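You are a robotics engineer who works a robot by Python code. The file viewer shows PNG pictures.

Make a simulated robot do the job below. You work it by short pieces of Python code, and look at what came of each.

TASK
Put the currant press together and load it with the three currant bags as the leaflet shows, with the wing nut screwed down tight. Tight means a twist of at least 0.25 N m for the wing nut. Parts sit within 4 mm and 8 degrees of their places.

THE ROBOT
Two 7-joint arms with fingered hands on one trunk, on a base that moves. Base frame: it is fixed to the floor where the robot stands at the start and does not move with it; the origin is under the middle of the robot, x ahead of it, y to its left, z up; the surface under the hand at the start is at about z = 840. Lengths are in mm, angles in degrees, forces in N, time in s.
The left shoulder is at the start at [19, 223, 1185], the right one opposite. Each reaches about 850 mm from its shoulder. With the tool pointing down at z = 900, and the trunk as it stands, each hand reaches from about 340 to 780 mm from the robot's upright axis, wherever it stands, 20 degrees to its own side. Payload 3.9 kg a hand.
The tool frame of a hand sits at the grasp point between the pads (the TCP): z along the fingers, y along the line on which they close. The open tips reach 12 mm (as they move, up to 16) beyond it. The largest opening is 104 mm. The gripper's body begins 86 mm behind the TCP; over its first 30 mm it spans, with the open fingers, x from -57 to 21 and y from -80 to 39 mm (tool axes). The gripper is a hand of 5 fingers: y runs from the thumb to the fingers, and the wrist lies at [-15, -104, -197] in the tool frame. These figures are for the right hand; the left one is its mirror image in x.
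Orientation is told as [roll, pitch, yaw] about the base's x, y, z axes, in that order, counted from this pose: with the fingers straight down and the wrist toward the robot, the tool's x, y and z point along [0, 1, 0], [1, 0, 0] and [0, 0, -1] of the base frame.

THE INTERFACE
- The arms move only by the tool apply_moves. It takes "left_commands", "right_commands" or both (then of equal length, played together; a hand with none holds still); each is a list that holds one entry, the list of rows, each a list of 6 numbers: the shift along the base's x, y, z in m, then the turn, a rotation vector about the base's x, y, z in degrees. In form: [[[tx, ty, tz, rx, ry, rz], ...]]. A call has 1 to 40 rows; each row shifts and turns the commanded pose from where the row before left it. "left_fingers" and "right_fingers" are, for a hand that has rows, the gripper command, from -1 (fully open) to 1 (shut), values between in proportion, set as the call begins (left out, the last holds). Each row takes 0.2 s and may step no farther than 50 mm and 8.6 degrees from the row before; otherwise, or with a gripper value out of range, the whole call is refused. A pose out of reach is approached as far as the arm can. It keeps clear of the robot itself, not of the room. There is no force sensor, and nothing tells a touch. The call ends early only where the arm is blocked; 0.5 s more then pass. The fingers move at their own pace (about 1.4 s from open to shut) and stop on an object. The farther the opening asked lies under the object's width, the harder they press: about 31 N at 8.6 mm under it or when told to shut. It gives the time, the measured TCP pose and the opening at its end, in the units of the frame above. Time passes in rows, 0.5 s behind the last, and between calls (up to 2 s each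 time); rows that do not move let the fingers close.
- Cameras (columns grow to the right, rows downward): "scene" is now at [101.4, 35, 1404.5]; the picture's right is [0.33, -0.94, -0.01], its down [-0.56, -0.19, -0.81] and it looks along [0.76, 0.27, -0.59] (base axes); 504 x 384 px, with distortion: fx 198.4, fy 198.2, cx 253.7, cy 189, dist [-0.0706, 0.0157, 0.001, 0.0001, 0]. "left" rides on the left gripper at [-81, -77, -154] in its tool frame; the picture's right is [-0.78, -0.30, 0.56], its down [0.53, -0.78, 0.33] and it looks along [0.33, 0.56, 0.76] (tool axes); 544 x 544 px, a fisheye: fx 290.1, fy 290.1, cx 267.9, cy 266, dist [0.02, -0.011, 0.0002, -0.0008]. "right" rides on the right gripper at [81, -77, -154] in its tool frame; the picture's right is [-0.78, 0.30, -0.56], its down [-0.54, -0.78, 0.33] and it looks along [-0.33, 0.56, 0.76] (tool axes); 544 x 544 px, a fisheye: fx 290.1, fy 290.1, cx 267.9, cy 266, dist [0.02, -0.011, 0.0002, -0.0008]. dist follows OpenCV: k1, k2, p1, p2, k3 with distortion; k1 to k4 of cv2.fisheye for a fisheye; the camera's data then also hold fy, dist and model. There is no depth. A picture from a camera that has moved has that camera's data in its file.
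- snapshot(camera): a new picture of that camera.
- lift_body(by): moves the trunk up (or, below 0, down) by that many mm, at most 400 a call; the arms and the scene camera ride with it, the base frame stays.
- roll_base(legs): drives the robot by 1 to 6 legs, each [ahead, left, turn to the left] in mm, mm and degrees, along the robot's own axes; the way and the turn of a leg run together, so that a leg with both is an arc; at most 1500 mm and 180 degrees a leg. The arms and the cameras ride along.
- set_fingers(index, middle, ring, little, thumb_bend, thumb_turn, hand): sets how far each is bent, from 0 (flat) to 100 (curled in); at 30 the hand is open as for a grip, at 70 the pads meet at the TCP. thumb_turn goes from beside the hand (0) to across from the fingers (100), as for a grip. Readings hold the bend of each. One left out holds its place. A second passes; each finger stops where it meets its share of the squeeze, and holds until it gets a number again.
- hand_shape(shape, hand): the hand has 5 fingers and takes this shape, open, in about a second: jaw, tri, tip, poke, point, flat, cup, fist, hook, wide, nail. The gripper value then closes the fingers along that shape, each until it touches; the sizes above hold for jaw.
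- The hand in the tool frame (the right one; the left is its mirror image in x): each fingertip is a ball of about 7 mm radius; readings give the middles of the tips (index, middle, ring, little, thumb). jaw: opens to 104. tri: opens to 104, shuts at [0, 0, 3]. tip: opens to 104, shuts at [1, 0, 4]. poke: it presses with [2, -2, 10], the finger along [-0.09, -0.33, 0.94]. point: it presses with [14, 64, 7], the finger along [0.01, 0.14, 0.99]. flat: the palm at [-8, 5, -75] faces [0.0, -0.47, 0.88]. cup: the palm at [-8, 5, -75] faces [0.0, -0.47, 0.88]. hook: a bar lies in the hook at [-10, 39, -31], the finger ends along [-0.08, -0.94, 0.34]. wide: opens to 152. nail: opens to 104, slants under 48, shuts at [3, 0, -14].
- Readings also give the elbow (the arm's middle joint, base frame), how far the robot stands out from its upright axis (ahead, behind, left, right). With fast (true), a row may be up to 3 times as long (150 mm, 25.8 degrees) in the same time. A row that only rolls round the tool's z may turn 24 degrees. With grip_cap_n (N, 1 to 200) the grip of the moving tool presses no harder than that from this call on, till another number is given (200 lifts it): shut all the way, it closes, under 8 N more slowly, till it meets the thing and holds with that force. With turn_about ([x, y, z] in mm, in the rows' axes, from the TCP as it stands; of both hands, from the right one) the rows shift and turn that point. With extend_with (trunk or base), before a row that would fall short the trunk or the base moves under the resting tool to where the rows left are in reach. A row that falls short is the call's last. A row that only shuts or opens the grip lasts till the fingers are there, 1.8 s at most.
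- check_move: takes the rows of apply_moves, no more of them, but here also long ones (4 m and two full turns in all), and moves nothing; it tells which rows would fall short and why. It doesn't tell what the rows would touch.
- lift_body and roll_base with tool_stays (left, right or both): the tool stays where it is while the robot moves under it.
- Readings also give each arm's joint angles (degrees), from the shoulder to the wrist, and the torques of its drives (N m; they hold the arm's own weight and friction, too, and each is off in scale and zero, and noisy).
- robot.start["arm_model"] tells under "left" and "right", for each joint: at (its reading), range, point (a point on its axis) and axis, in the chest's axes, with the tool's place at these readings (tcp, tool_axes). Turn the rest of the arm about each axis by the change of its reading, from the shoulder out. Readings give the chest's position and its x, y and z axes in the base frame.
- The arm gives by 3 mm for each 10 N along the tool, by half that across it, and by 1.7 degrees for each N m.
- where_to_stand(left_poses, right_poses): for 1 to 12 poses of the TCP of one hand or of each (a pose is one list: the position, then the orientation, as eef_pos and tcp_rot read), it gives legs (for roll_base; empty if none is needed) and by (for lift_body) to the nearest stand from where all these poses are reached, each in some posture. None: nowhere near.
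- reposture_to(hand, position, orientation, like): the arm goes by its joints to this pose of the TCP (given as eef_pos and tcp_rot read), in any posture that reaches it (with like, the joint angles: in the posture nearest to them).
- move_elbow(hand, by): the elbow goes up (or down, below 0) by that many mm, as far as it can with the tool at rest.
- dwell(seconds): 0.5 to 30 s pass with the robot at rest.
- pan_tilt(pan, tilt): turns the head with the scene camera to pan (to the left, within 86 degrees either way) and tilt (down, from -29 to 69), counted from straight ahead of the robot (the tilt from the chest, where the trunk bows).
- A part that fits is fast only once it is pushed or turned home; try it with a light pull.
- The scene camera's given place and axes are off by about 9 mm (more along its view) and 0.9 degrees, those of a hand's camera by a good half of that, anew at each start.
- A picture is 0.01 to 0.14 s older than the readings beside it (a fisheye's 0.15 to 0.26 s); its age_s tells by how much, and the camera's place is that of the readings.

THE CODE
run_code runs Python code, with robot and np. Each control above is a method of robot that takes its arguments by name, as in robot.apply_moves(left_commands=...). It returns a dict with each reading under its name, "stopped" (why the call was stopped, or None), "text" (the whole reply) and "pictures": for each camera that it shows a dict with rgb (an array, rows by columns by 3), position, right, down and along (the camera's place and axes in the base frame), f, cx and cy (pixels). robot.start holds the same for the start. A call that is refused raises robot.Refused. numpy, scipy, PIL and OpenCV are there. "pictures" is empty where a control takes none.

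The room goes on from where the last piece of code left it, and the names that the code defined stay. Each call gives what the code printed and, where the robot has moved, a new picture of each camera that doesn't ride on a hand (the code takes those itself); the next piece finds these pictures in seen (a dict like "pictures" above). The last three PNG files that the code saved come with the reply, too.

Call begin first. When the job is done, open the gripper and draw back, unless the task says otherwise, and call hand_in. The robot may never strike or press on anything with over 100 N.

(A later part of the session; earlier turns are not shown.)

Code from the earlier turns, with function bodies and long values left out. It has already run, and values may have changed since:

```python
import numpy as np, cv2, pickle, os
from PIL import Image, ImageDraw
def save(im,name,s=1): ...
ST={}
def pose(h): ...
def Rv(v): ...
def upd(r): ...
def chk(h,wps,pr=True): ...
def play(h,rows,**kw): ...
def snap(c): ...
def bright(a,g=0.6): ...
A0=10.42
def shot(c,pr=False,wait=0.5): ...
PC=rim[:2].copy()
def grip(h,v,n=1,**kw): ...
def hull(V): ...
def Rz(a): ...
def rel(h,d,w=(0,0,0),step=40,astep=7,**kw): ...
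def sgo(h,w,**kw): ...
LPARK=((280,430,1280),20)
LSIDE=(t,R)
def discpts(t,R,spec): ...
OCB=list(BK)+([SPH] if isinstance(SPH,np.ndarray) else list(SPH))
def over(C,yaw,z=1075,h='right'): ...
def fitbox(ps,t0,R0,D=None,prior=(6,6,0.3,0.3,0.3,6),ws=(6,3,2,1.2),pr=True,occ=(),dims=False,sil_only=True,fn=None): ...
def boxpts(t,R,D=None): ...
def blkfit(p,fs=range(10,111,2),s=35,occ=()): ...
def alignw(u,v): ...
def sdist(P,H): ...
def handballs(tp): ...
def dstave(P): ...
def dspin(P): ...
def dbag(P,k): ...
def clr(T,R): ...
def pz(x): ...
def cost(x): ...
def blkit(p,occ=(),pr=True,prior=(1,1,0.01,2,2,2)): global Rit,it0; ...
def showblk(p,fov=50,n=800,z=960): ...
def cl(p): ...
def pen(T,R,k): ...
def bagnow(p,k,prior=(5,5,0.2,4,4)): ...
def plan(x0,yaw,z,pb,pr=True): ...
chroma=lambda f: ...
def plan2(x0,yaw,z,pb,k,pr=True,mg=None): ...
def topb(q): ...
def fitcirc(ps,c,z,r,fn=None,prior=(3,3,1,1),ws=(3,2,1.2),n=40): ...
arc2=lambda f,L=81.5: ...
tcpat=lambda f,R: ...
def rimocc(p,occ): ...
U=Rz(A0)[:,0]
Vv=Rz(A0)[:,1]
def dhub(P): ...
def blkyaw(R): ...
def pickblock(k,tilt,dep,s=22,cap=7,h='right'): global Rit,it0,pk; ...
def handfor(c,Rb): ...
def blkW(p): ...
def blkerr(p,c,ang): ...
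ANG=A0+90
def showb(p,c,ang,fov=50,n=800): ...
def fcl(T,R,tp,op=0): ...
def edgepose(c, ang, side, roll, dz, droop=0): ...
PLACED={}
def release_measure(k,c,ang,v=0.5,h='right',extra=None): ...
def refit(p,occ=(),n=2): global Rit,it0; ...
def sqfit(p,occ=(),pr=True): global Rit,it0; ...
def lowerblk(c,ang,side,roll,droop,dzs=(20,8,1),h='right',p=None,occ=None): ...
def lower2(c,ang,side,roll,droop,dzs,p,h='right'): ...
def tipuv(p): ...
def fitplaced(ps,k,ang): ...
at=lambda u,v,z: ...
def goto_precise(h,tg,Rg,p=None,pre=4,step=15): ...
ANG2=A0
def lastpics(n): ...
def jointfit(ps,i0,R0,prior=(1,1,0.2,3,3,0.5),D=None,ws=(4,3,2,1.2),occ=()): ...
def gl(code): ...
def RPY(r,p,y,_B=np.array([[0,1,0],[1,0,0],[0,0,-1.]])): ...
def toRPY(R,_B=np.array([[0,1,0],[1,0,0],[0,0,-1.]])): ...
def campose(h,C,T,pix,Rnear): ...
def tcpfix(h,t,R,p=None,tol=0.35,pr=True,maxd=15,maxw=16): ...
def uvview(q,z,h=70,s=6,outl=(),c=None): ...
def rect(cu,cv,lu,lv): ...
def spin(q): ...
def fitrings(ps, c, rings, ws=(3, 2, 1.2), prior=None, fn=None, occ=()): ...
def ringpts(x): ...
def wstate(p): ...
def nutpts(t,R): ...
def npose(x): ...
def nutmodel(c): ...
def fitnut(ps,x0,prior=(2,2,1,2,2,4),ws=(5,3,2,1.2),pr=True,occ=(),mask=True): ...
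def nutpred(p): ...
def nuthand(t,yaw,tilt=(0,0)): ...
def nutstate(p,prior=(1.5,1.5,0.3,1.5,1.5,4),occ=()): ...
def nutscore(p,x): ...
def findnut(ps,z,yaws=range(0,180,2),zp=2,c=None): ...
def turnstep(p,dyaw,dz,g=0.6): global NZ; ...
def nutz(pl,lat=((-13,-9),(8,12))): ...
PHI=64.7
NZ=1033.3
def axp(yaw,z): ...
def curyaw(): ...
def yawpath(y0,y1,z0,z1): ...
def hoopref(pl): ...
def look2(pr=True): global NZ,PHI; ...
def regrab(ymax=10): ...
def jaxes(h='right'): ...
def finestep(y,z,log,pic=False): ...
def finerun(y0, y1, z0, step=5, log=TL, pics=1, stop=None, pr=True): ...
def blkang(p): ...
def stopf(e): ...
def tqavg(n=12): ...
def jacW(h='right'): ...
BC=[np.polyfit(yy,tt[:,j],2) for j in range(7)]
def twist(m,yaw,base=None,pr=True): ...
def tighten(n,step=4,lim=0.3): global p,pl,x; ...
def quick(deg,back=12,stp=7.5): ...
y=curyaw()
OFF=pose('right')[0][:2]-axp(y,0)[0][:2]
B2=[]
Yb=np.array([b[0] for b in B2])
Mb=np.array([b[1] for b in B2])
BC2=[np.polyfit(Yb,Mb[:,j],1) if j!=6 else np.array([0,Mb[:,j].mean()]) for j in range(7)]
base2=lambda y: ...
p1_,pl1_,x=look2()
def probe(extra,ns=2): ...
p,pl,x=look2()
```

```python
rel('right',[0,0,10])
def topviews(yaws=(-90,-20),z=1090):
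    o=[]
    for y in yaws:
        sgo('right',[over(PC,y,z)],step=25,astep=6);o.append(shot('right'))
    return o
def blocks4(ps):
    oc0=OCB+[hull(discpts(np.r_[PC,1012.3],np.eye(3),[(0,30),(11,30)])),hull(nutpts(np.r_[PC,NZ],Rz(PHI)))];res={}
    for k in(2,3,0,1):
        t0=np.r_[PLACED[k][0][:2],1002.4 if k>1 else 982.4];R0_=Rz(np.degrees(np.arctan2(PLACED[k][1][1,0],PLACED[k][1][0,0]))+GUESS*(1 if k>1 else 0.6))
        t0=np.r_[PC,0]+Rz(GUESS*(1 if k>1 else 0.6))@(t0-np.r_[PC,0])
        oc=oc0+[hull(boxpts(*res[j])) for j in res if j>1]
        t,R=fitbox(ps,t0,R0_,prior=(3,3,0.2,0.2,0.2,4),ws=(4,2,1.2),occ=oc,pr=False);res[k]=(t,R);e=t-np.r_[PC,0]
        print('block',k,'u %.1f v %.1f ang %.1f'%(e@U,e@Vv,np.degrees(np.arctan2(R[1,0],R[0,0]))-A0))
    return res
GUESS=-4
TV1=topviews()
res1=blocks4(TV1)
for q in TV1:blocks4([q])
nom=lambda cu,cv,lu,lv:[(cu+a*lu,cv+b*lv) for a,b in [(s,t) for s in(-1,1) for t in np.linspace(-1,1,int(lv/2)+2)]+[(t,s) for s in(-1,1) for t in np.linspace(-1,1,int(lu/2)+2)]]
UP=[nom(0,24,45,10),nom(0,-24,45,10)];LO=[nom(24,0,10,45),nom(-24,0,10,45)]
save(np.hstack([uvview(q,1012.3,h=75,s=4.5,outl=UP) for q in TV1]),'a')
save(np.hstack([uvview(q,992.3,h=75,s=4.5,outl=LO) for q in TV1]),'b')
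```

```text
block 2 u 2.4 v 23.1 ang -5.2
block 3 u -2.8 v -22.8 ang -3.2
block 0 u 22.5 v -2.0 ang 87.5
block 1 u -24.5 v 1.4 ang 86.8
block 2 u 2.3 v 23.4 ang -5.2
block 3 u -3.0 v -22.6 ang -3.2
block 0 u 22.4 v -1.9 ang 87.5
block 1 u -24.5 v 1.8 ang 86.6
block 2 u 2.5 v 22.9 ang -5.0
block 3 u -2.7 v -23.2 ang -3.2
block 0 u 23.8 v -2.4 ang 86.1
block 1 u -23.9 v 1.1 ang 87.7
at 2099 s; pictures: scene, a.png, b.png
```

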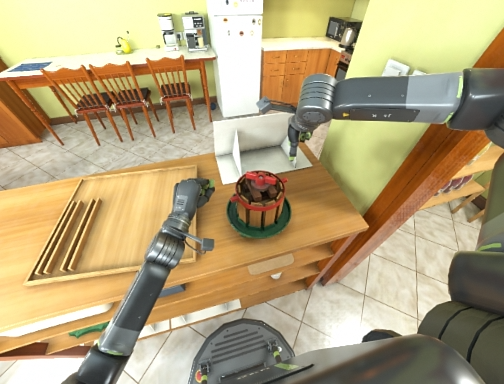

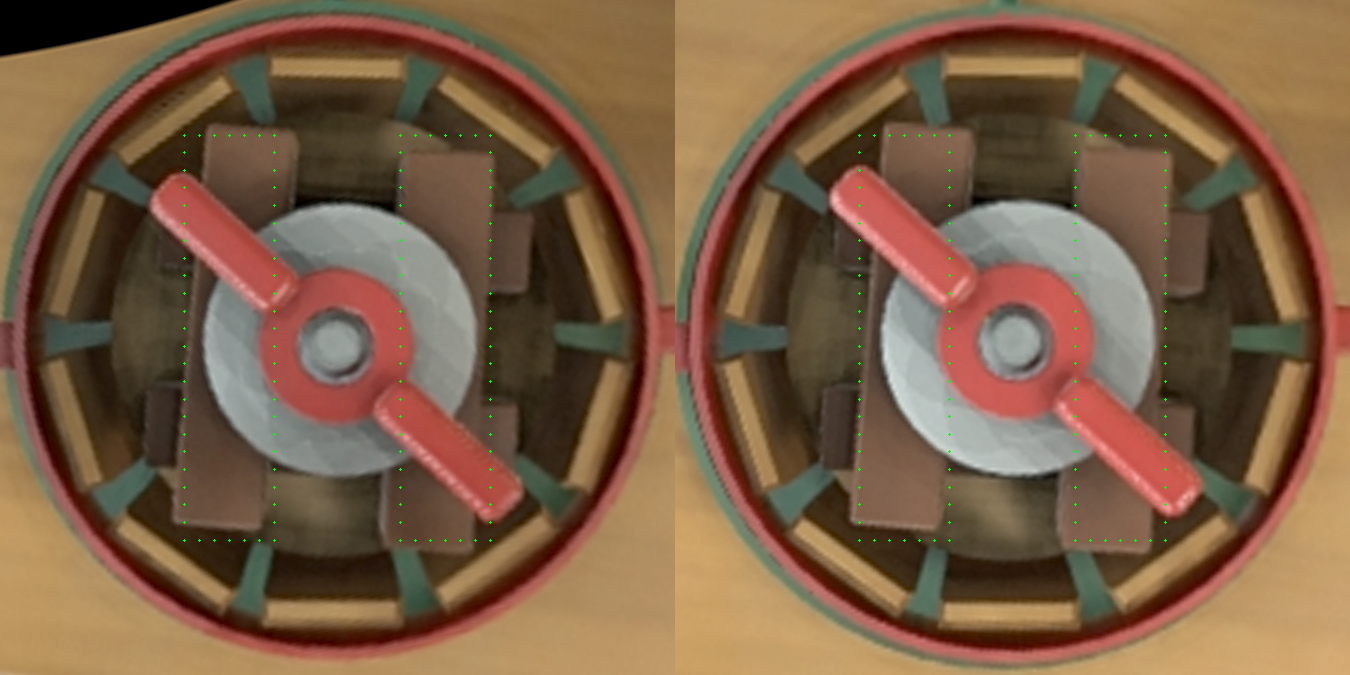

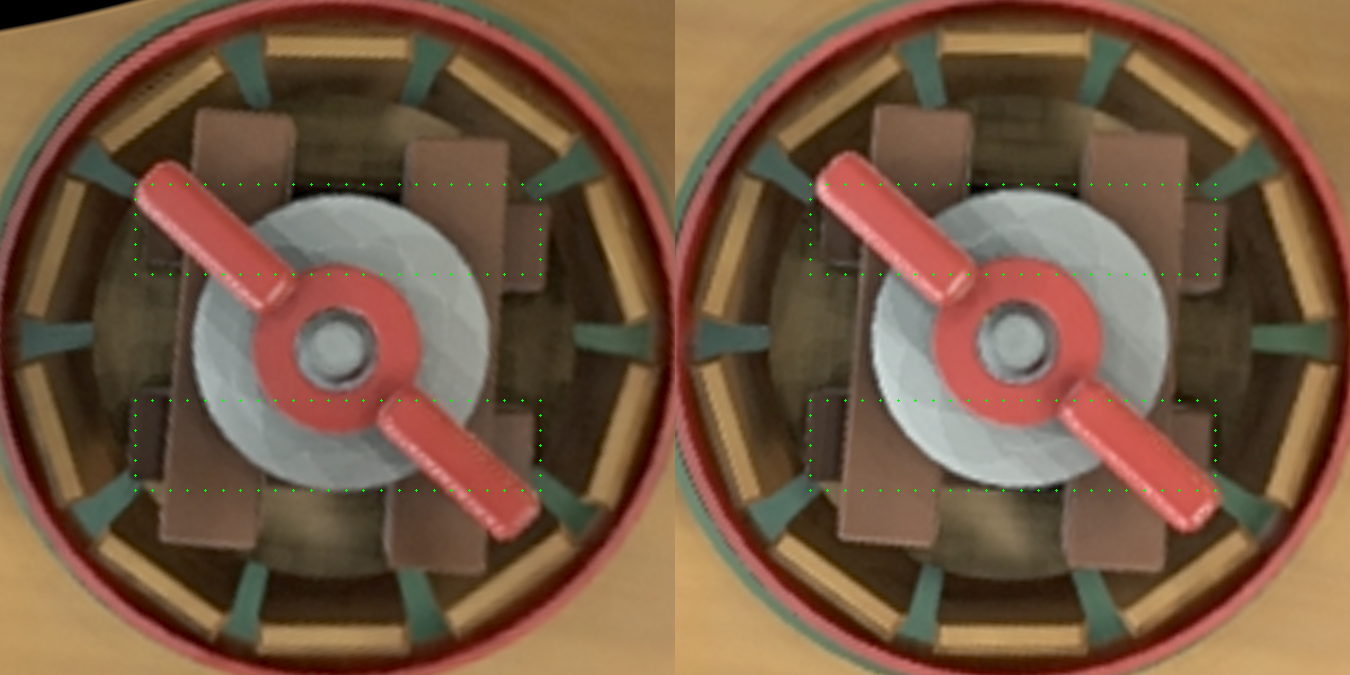

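```python
print(np.array(ST['right_fingertips']).tolist())
sgo('right',[axp(-60,NZ+62),axp(-100,NZ+55)],step=25,astep=6)
y0=PHI-34-180
sgo('right',yawpath(-100,y0,NZ+55,NZ+46),astep=8)
p,pl,x=look2();print(x.round(1))
save(np.hstack([p['rgb'],pl['rgb']]),'a')
```

```text
[[-0.2, 34.6, 3.9], [-8.6, -4.0, -46.9], [-25.2, -6.6, -55.9], [-36.2, -7.7, -61.9], [0.0, -36.0, 3.8]]
yaw -156.3 tcp [  -1.1   -0.7 1068.3] nut z [1021.8 1021.5] phi 59.1 gap ang 144.6 [[-0.2, 34.6, 3.9], [0.0, -36.0, 3.8]] tq [0.11, 0.88, -0.03]
[ 606.1 -375.5 1022.4   -0.4    0.    59.1]
at 2106 s; pictures: scene, a.png
```

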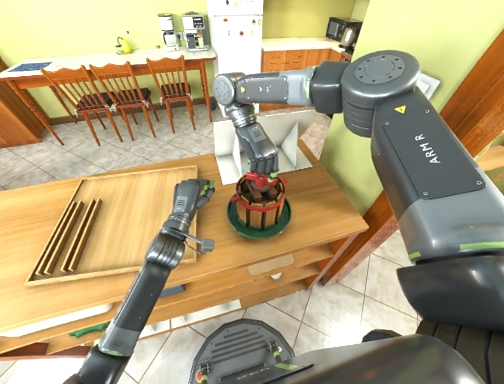

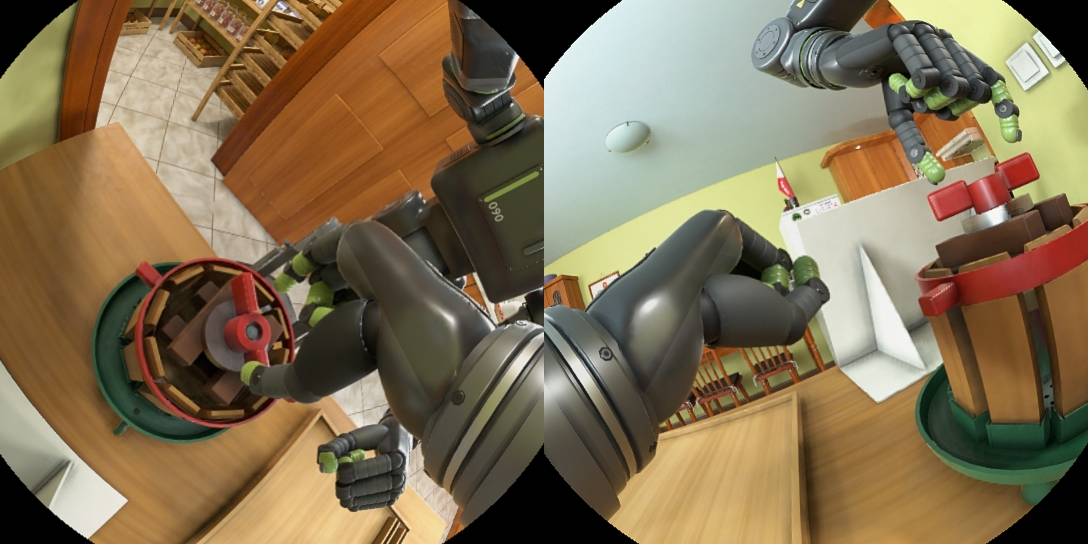

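```python
rel('right',[1.0,0.5,0]);B3=[]
for d in(12,6,6,6):
    rel('right',[0,0,0],(0,0,d),astep=3);m,s,o=tqavg(6);B3.append((curyaw(),m))
Y3=np.array([b[0] for b in B3]);M3=np.array([b[1] for b in B3]);print(Y3);print(M3.round(2).tolist())
BC3=[np.polyfit(Y3,M3[:,j],1) if j!=6 else np.array([0,M3[:,j].mean()]) for j in range(7)]
base3=lambda y:np.array([np.polyval(c,y) for c in BC3])
rel('right',[0,0,0],(0,0,-28),astep=7)
z0=pose('right')[0][2];rel('right',[0,0,NZ+22.3-z0],step=8)
p,pl,x=look2();print(blkang(p),pose('right')[0])
g=(toRPY(p['Rv'])[2]-PHI)%180
rel('right',[0,0,0],(0,0,160-g),astep=3)
p,pl,x=look2();print(blkang(p))
m,s,o=tqavg(4);print((m-base3(curyaw())).round(2).tolist())
save(np.hstack([p['rgb'],pl['rgb']]),'a')
```

```text
[-144.3 -138.6 -132.3 -126.6]
[[25.01, -1.13, 4.96, -2.46, 0.06, 0.97, -0.09], [24.82, -1.11, 5.11, -2.68, 0.0, 0.94, -0.1], [24.55, -1.01, 5.1, -2.36, -0.04, 0.95, -0.07], [23.93, -1.07, 5.14, -2.35, -0.14, 0.96, -0.11]]
yaw -154.4 tcp [   0.2   -0.8 1044.2] nut z [1021.5 1021.5] phi 59.5 gap ang 146.2 [[-0.2, 34.6, 3.9], [0.0, -36.0, 3.8]] tq [0.08, 0.94, -0.11]
[-4.9 -2.9] [ 607.5 -376.3 1043.3]
yaw -140.8 tcp [   0.    -0.2 1044.6] nut z [1021.9 1021.9] phi 58.6 gap ang 160.7 [[-0.2, 34.6, 3.9], [0.0, -36.0, 3.8]] tq [-0.1, 0.98, -0.08]
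[ 0.6 -2.5]
[0.09, 0.07, -0.12, 0.02, -0.25, -0.11, -0.03]
at 2128 s; pictures: scene, a.png
```

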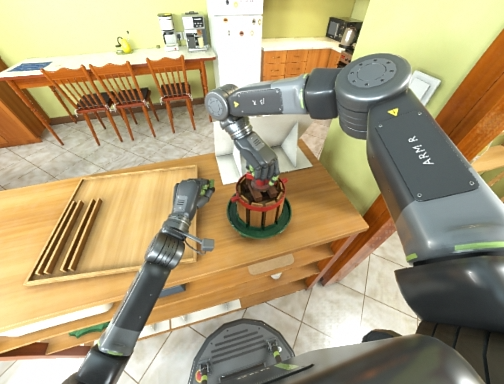

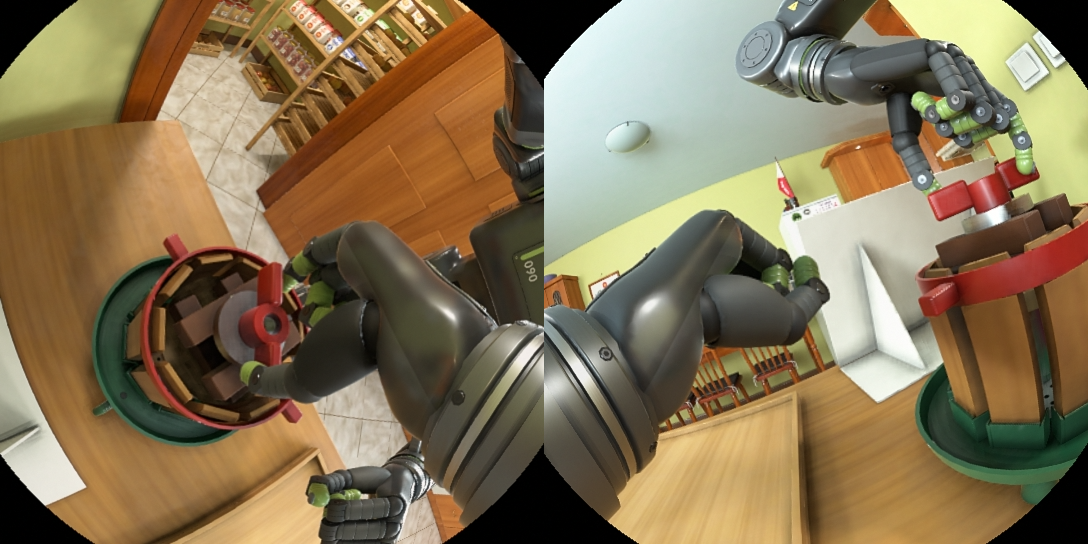

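```python
CUR=dict(res1)
def upang(ps,guess=0):
    oc=OCB+[hull(discpts(np.r_[PC,1012.3],np.eye(3),[(0,30),(11,30)])),hull(nutpts(np.r_[PC,NZ],Rz(PHI)))];o=[]
    for k in(2,3):
        t0,R0_=CUR[k];t0=np.r_[PC,0]+Rz(guess)@(t0-np.r_[PC,0]);R0_=Rz(guess)@R0_
        t,R=fitbox(ps,t0,R0_,prior=(1.5,1.5,0.2,0.2,0.2,3),ws=(3,2,1.2),occ=oc,pr=False);o.append(np.degrees(np.arctan2(R[1,0],R[0,0]))-A0)
    return np.round(o,1)
plR=pl;print(upang([p]))
def crop(q):return np.array(Image.fromarray(bright(q['rgb'][130:330,360:544],0.7)).resize((736,800),Image.BICUBIC))
def creep(deg,n=40,guess=0):
    global p,pl,x
    r=play('right',[[0,0,0,0,0,deg/n]]*n);m0=np.array(ST['right_joint torques'])
    m,s,o=tqavg(2);m=(2*m+m0)/3
    p,pl,x=look2();print('   blocks',upang([p],guess),'dt',(m-base3(curyaw()))[3:].round(2).tolist());twist(m,curyaw(),base=base3(curyaw()))
creep(4,guess=0.5)
creep(3,guess=2)
save(np.hstack([crop(plR),crop(pl)]),'a')
```

```text
[-4.6 -2.8]
yaw -136.9 tcp [  -0.7   -0.1 1044.6] nut z [1021.8 1021.5] phi 61.5 gap ang 161.6 [[1.2, 34.9, 4.3], [1.2, -36.4, 2.9]] tq [-1.11, 0.98, -0.13]
   blocks [-2.3 -0.8] dt [-0.03, -0.85, 0.02, -0.13]
      twist -0.314 +- 0.034 F index -6.2 thumb -3.2 dt [-0.03, -0.85, 0.02, -0.13]
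yaw -133.7 tcp [  -0.2   -1.1 1044.4] nut z [1021.9 1021.4] phi 64.4 gap ang 161.9 [[-0.4, 34.2, 4.4], [1.2, -36.4, 2.9]] tq [-0.26, 0.75, -0.27]
   blocks [-1.2  1.5] dt [0.21, -0.32, -0.0, -0.19]
      twist -0.281 +- 0.035 F index -4.7 thumb -3.8 dt [0.21, -0.32, -0.0, -0.19]
at 2148 s; pictures: scene, a.png
```

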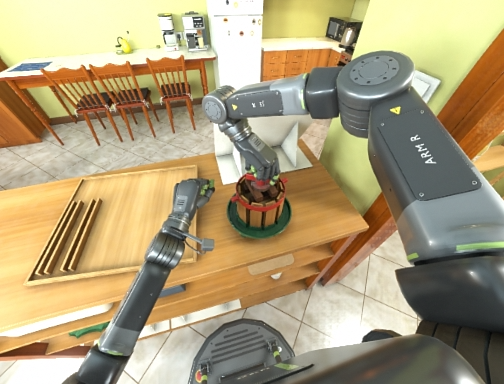

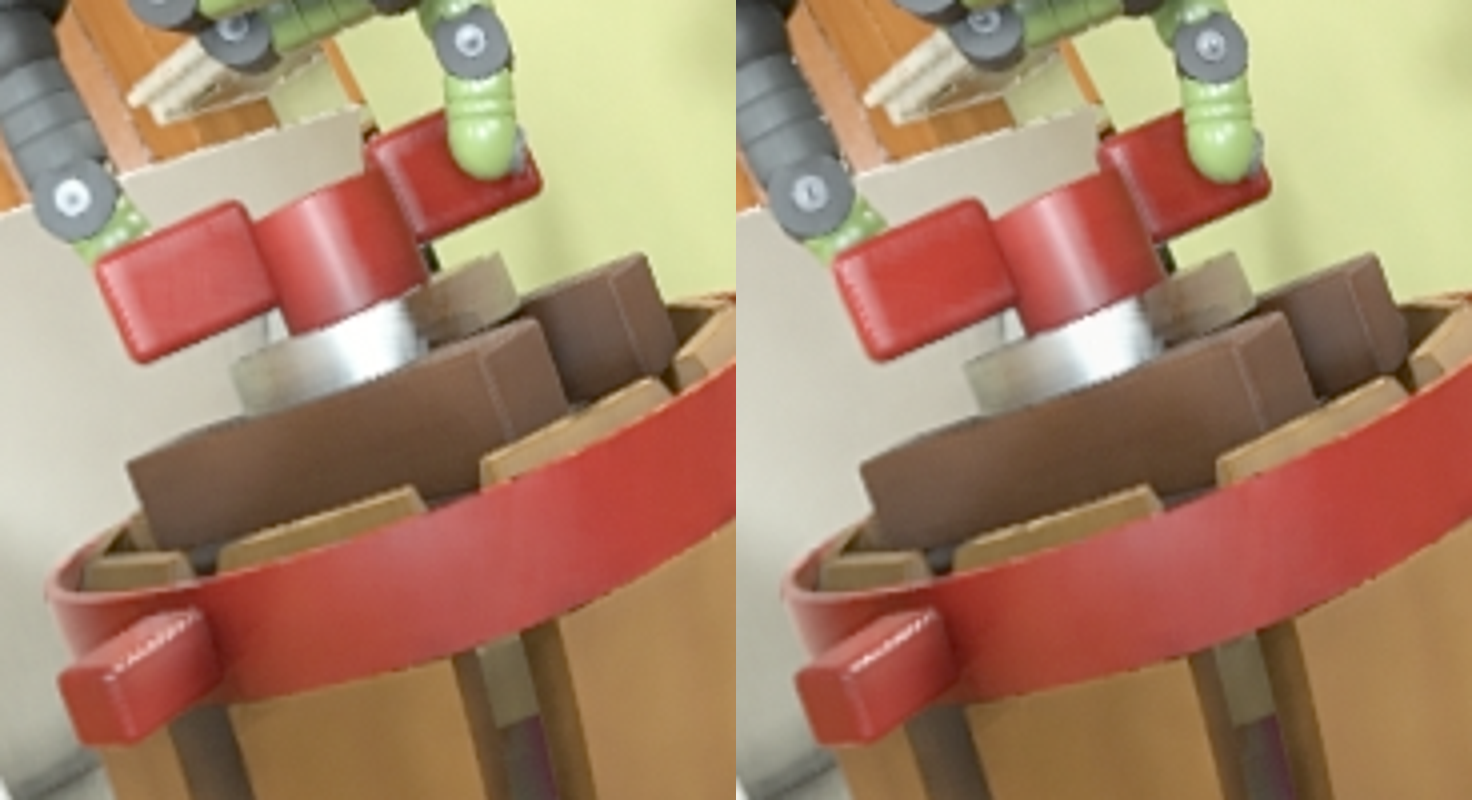

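```python
creep(2.2,n=28,guess=5)
rel('right',[0,0,0],(0,0,-14),astep=7)
rel('right',[0,0,45],step=12)
sgo('right',yawpath(curyaw(),-90,1090,1090),astep=8)
TV2=topviews();GUESS=0
res2=blocks4(TV2)
save(np.hstack([uvview(q,1012.3,h=75,s=4.5,outl=UP) for q in TV2]),'a')
save(np.hstack([uvview(q,992.3,h=75,s=4.5,outl=LO) for q in TV2]),'b')
```

```text
yaw -131.6 tcp [  -0.9   -0.9 1045.4] nut z [1021.9 1021.8] phi 65.4 gap ang 163.0 [[-0.4, 34.2, 4.4], [1.2, -36.4, 2.9]] tq [-0.56, 0.82, -0.3]
   blocks [0.2 2.7] dt [-0.41, -0.67, 0.03, -0.17]
      twist -0.336 +- 0.035 F index -6.3 thumb -3.8 dt [-0.41, -0.67, 0.03, -0.17]
block 2 u 0.3 v 23.5 ang 0.2
block 3 u -0.7 v -22.7 ang 2.1
block 0 u 22.5 v 0.4 ang 91.7
block 1 u -24.4 v -0.5 ang 92.4
at 2165 s; pictures: scene, a.png, b.png
```

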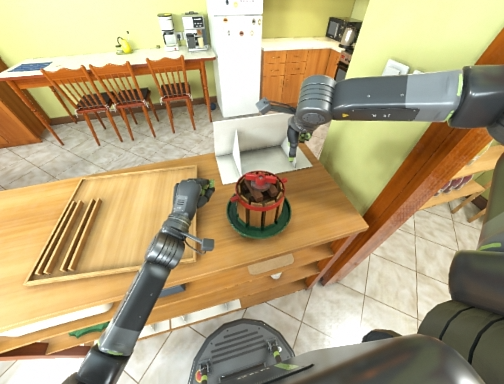

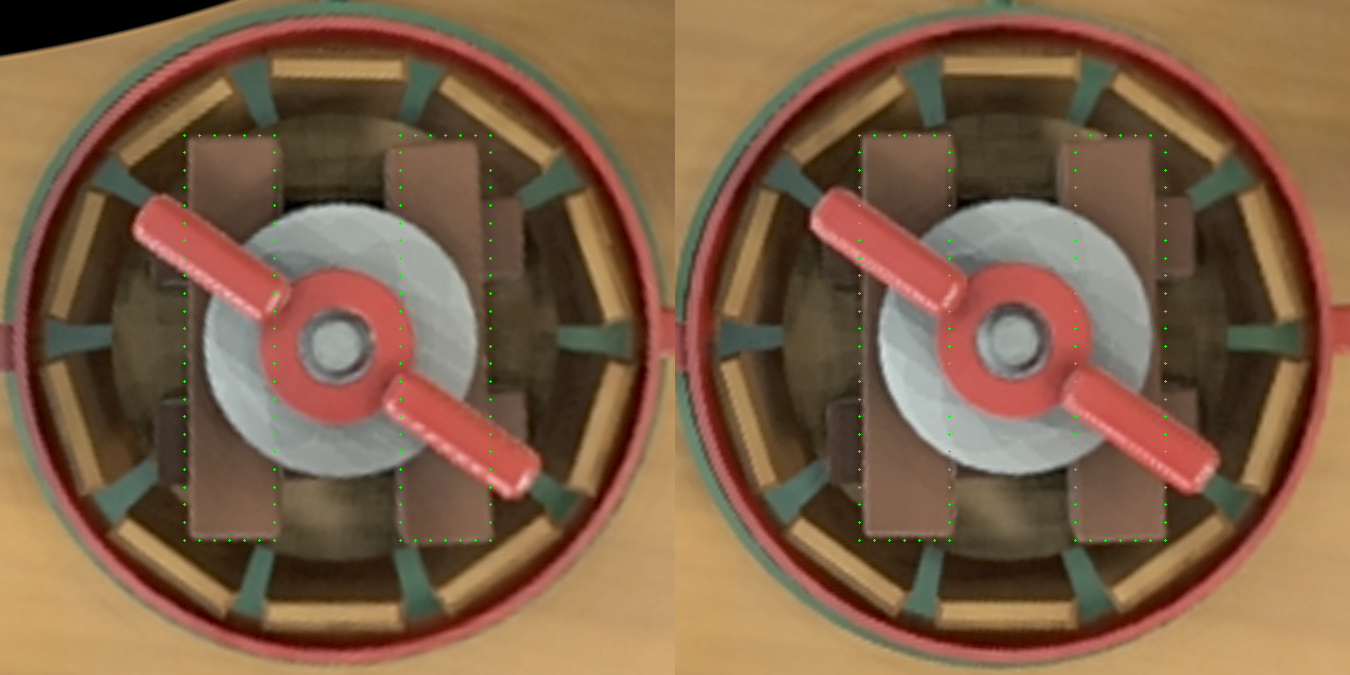

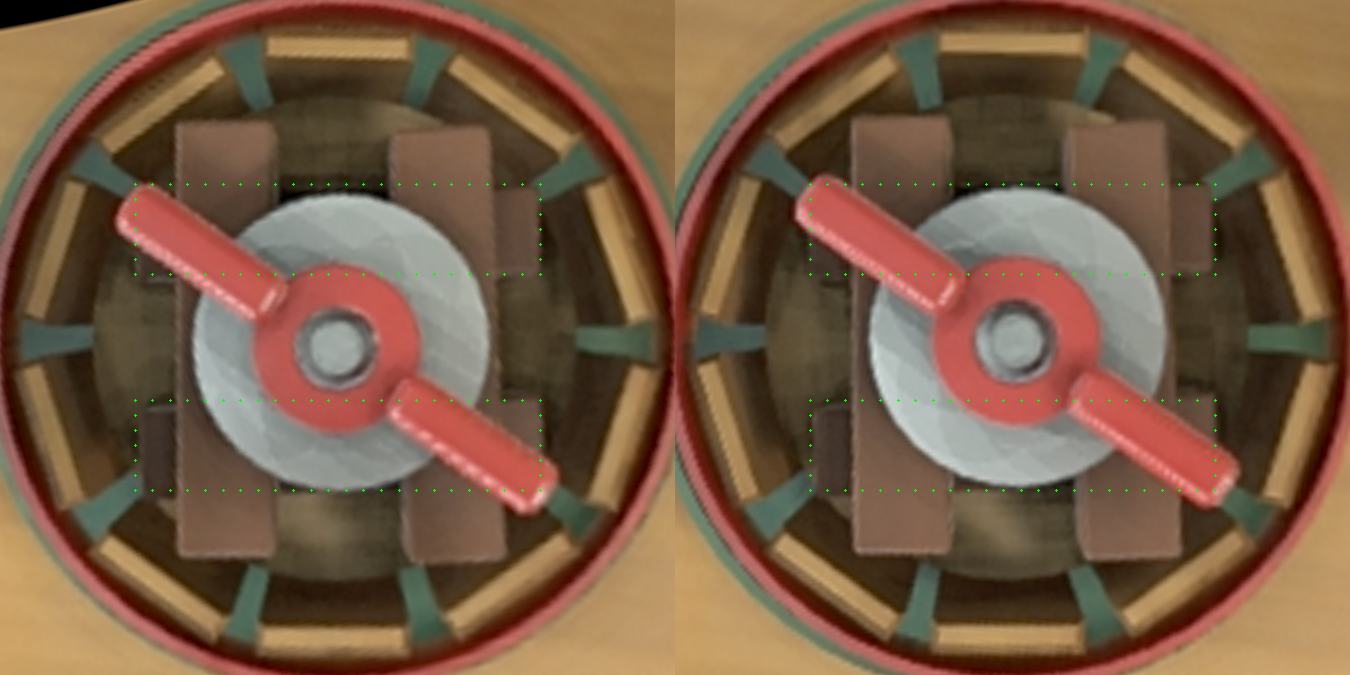

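```python
y0=PHI+35-180
sgo('right',[axp(-50,NZ+66),axp(y0,NZ+50)],step=20,astep=6)
p,pl,x=look2();g=(toRPY(p['Rv'])[2]-PHI)%180
assert 29<g<45 and np.hypot(*(p['tv'][:2]-PC))<4
d=np.r_[PC+[0.4,-0.7],NZ+22.3]-p['tv']
rel('right',[d[0],d[1],0]);rel('right',[0,0,d[2]],step=8)
p,pl,x=look2();CUR=dict(res2);print(upang([p]))
plR=pl;pR=p
```

```text
yaw -79.5 tcp [   1.4   -1.  1071.1] nut z [1021.8 1021.7] phi 65.7 gap ang 34.8 [[-0.2, 34.4, 3.6], [-0.1, -35.7, 2.4]] tq [-0.46, 0.86, -0.1]
yaw -79.5 tcp [   0.4   -0.1 1044.4] nut z [1021.7 1021.4] phi 66.0 gap ang 34.5 [[-0.2, 34.4, 3.6], [-0.1, -35.7, 2.4]] tq [-0.54, 0.82, -0.15]
[0.1 0. ]
at 2171 s; pictures: scene
```

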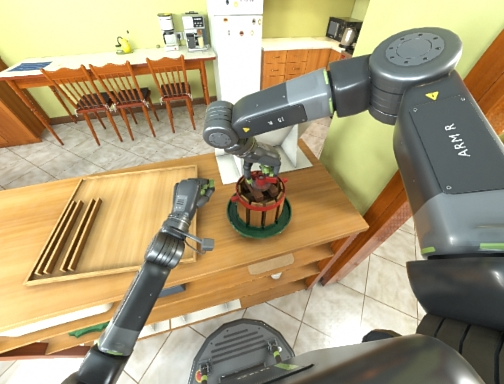

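```python
rel('right',[0,-0.5,0],(0,0,-10),astep=5)
T=probe(26,ns=2)
p,pl,x=look2();print('blocks',upang([p],-1),x.round(1))
save(np.hstack([p['rgb'],pl['rgb']]),'a')
def crop2(q):return np.array(Image.fromarray(bright(q['rgb'][130:510,340:544],0.8)).resize((612,1140),Image.BICUBIC))
save(np.hstack([crop2(plR),crop2(pl)]),'b')
```

```text
held 1.0 yaw -123.6 tips [[2.2, 35.2, 4.6], [-4.7, -37.1, 2.2]]
      twist 0.900 +- 0.033 F index 15.0 thumb 10.0 dt [0.89, 1.46, -0.11, 0.5]
      twist 1.028 +- 0.033 F index 16.4 thumb 12.1 dt [0.49, 1.33, 0.01, 0.64]
      twist 1.175 +- 0.033 F index 18.9 thumb 13.8 dt [-0.03, 1.64, -0.06, 0.71]
mean
      twist 1.034 +- 0.033 F index 16.8 thumb 12.0 dt [0.45, 1.48, -0.06, 0.62]
yaw -110.9 tcp [  -1.5    0.8 1043.4] nut z [1021.8 1021.7] phi 45.2 gap ang 24.1 [[-2.2, 35.3, 3.5], [4.8, -36.5, 2.8]] tq [-0.87, 1.2, 0.26]
blocks [-0.3  1.8] [ 606.6 -375.4 1021.7   -0.6    0.    45.2]
at 2176 s; pictures: scene, a.png, b.png
```

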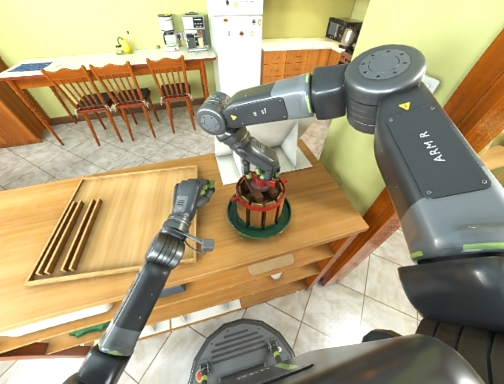

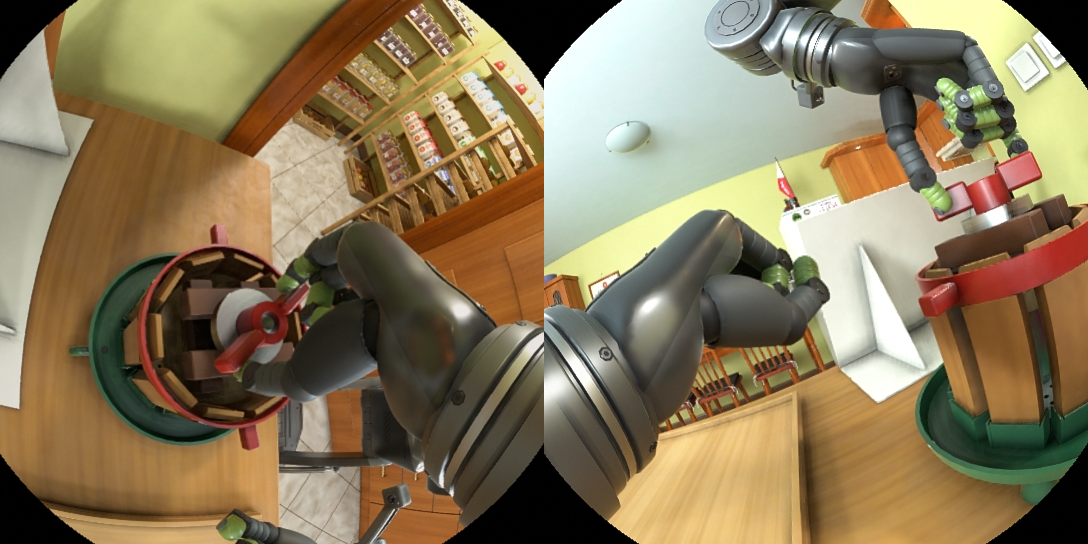

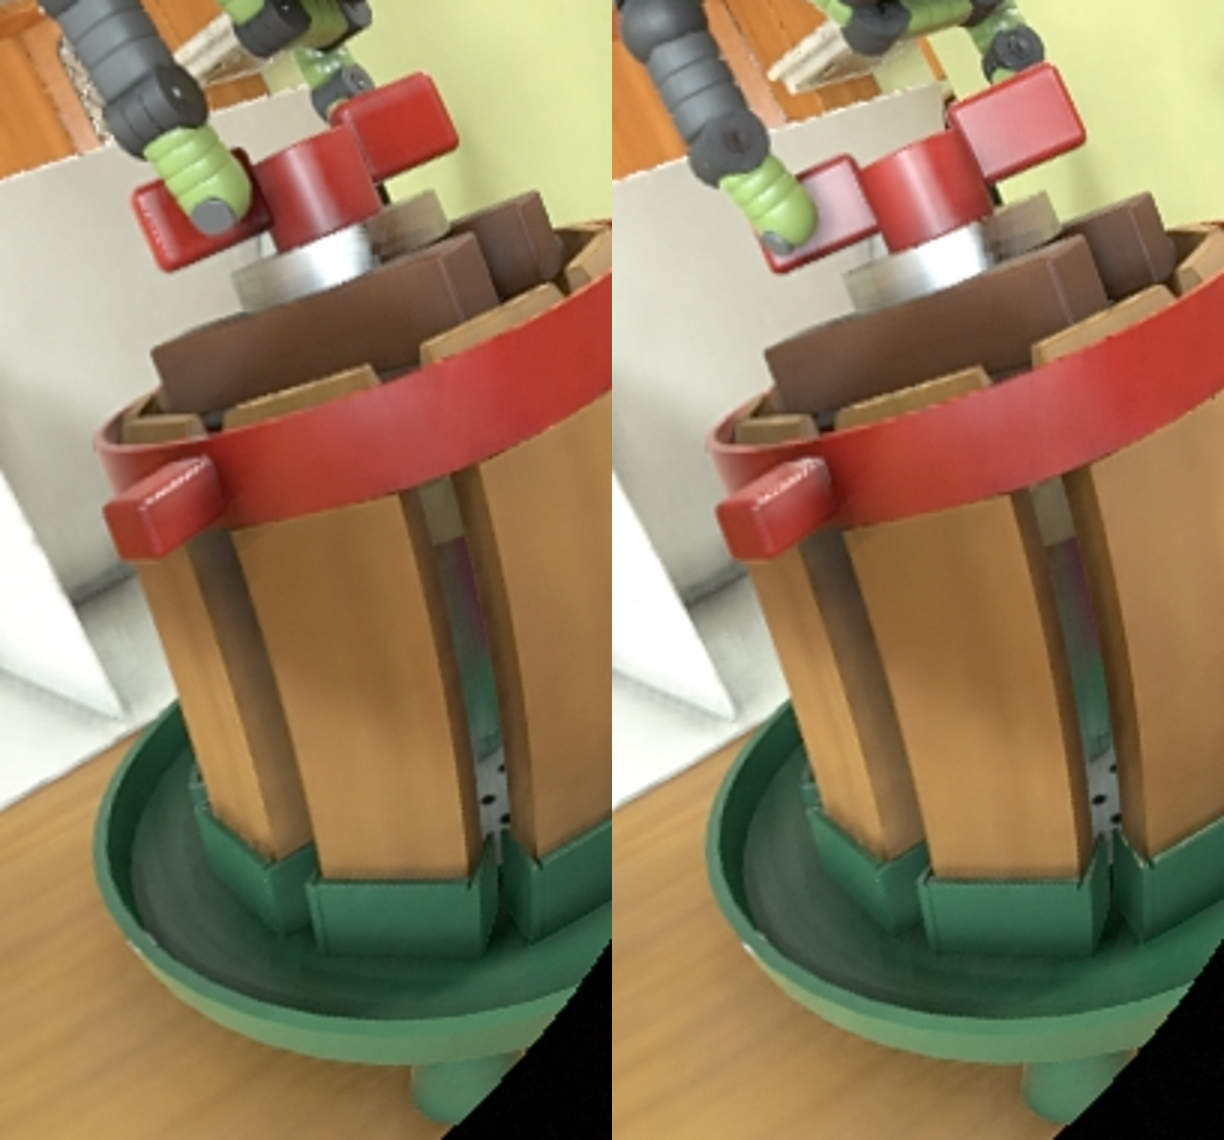

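```python
rel('right',[0,0,0],(0,0,16),astep=8)
p,pl,x=look2()
rel('right',[0,0,46],step=10)
p,pl,x=look2()
TV3=topviews();GUESS=0
res3=blocks4(TV3)
print('nut',findnut(TV3,NZ,yaws=np.arange(0,180,2),zp=0.3).round(1))
save(np.hstack([uvview(q,1012.3,h=75,s=4.5,outl=UP) for q in TV3]),'a')
save(np.hstack([q['rgb'] for q in TV3]),'b')
```

```text
yaw -95.9 tcp [   0.2    0.1 1043.3] nut z [1021.6 1021.4] phi 46.3 gap ang 37.9 [[-0.3, 34.8, 3.3], [0.0, -36.5, 2.8]] tq [-0.39, 0.93, -0.07]
yaw -95.9 tcp [   0.2   -0.4 1089. ] nut z [1021.7 1021.7] phi 46.3 gap ang 37.9 [[-0.3, 34.8, 3.3], [0.0, -36.5, 2.8]] tq [-0.49, 0.93, -0.11]
block 2 u 0.0 v 23.2 ang -0.8
block 3 u -0.5 v -23.3 ang 1.3
block 0 u 23.2 v -0.4 ang 90.5
block 1 u -24.1 v -0.8 ang 91.0
nut [ 605.7 -375.6 1021.9    0.5    0.5   46. ]
at 2185 s; pictures: scene, a.png, b.png
```

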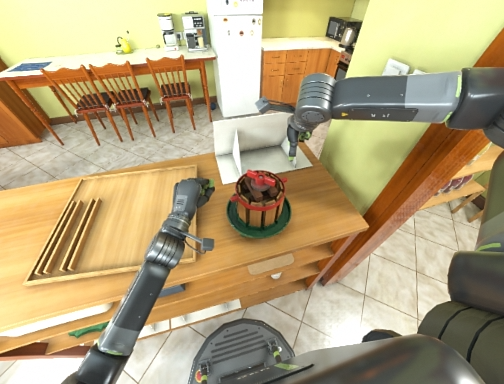

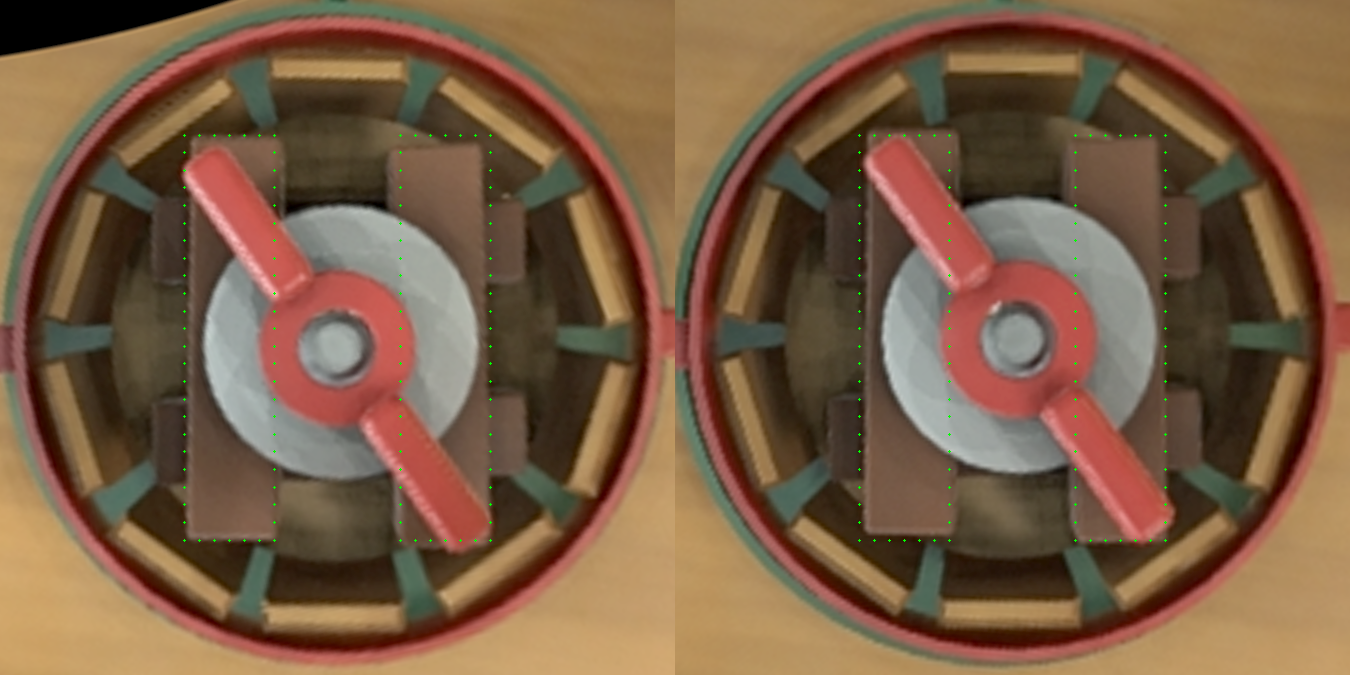

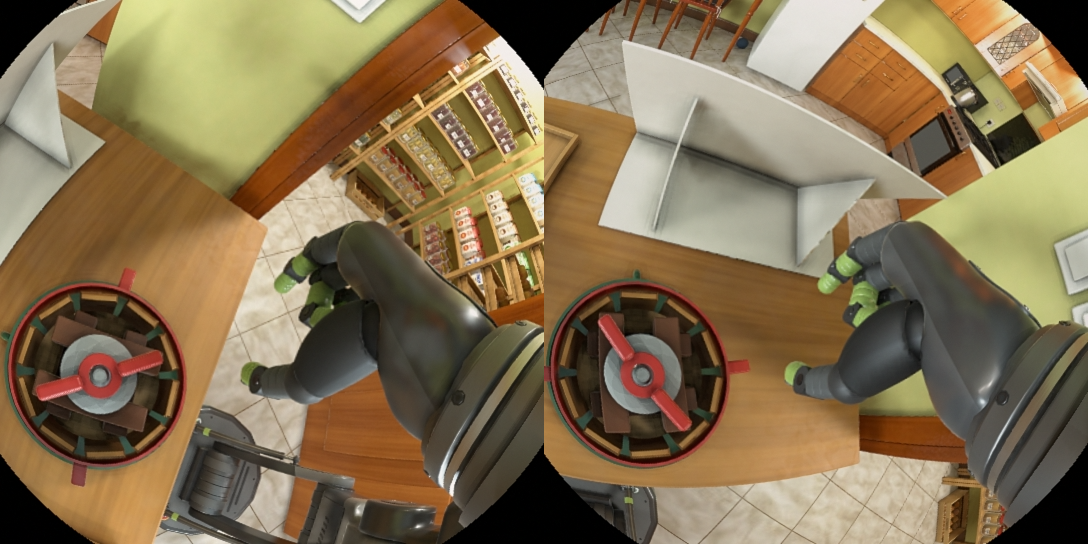

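```python
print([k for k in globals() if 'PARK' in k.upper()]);print(LSIDE[0],toRPY(LSIDE[1]),pose('left')[0],toRPY(pose('left')[1]));print(LPARK)
P_,R_=LSIDE
w=[(P_+[0,20,30],R_),(P_+[-20,110,70],R_),(np.array([520,60,1150.]),RPY(0,0,-20))]
print(chk('left',w))
sgo('left',w,step=25,astep=6)
print(pose('left')[0],pose('right')[0])
```

```text
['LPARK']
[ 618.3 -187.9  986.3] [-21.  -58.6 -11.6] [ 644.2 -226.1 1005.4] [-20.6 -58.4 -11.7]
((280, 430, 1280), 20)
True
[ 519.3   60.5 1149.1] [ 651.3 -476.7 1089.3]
at 2190 s; pictures: scene
```

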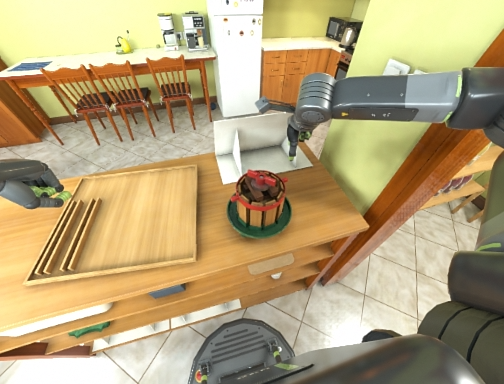

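```python
sgo('right',[(np.array([640,-478,1170.]),RPY(0,0,-20)),(np.array([530,-470,1230.]),RPY(0,0,-10))],step=25,astep=6)
for h in('right','left'):
    upd(robot.hand_shape(shape='jaw',hand=h));grip(h,-1,n=2)
upd(robot.dwell(seconds=15))
p=shot('right');print(findnut([p],NZ,yaws=np.arange(0,180,2),zp=0.3).round(1))
s=snap('scene');print(pose('left')[0],pose('right')[0])
im=Image.fromarray(s['rgb'][100:270,170:350]).resize((900,850),Image.BICUBIC)
save(np.array(im),'a');save(np.hstack([p['rgb'],uvview(p,1012.3,h=136,s=2,outl=UP)]),'b')
```

```text
grip right -1 open 97.6 tips [[5.4, 59.3, 2.7], [-10.6, 59.2, 3.5], [-28.0, 59.6, 0.6], [-43.4, 57.5, -19.3], [-0.4, -59.3, 1.2]] [30.0, 30.0, 30.0, 30.0, 35.0, 97.0]
grip left -1 open 104.1 tips [[-6.6, 58.9, 2.8], [10.7, 58.9, 4.5], [28.1, 59.8, 0.5], [42.7, 57.1, -19.7], [-0.2, -59.2, 2.2]] [30.0, 30.0, 30.0, 30.0, 30.0, 97.0]
[ 605.7 -375.3 1021.8    0.3    0.2   45.4]
[ 518.3   62.1 1151.2] [ 529.7 -471.6 1231.7]
at 2214 s; pictures: scene, a.png, b.png
```

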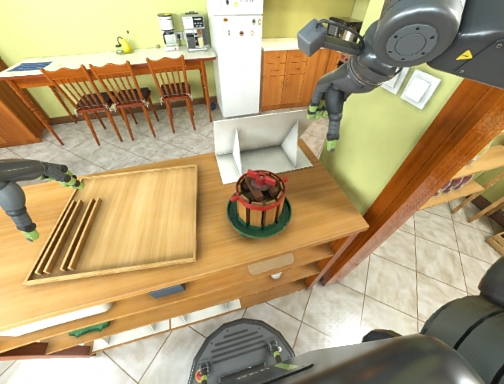

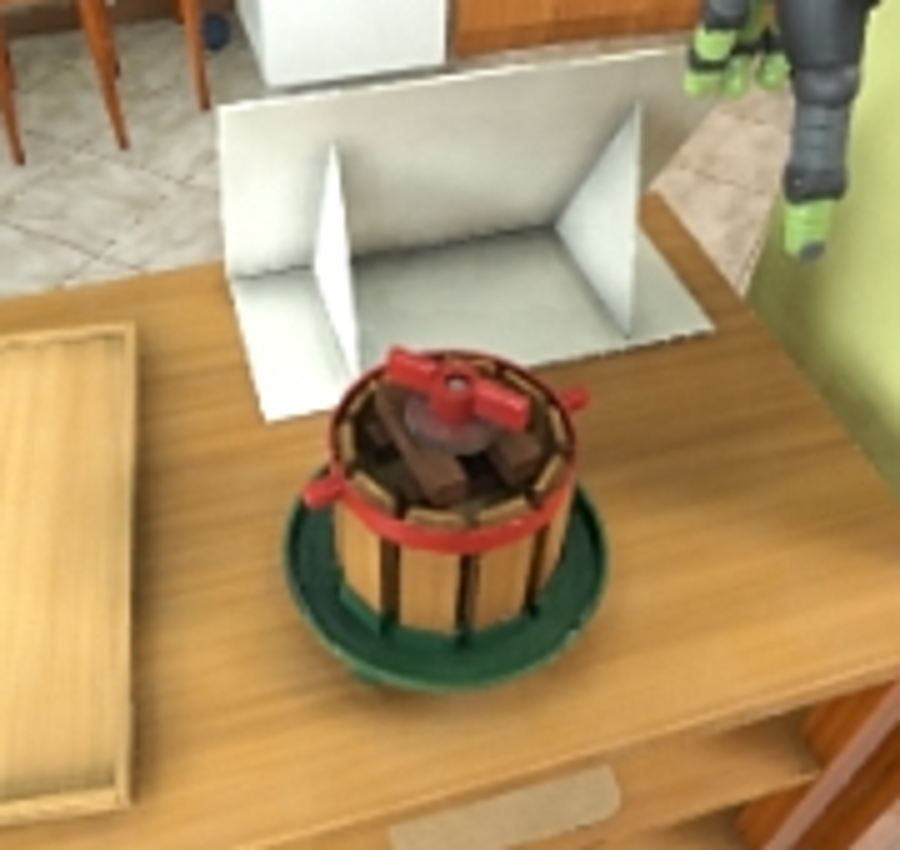

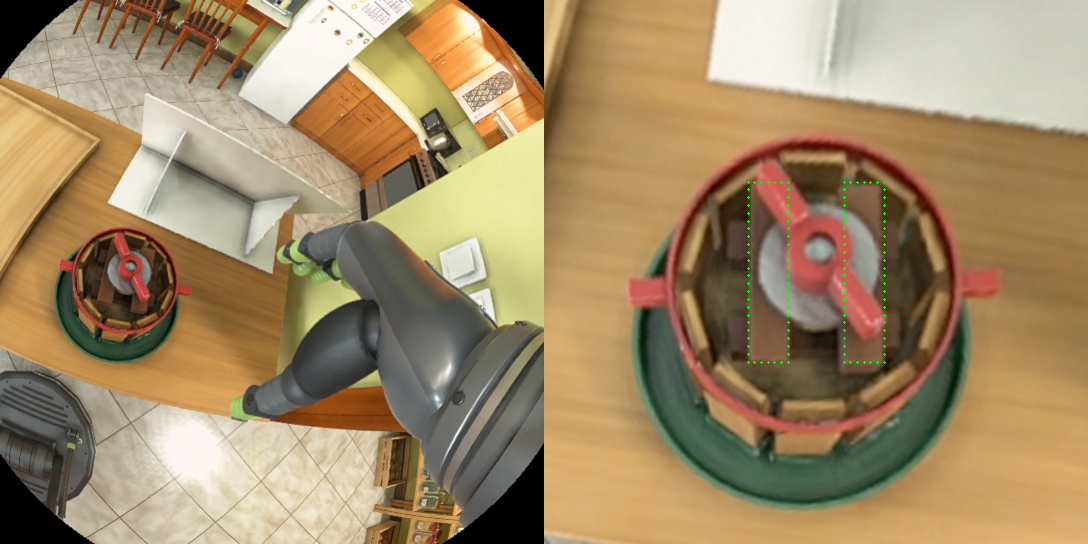

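Request:
hand_in()

```text
Handed in.
```

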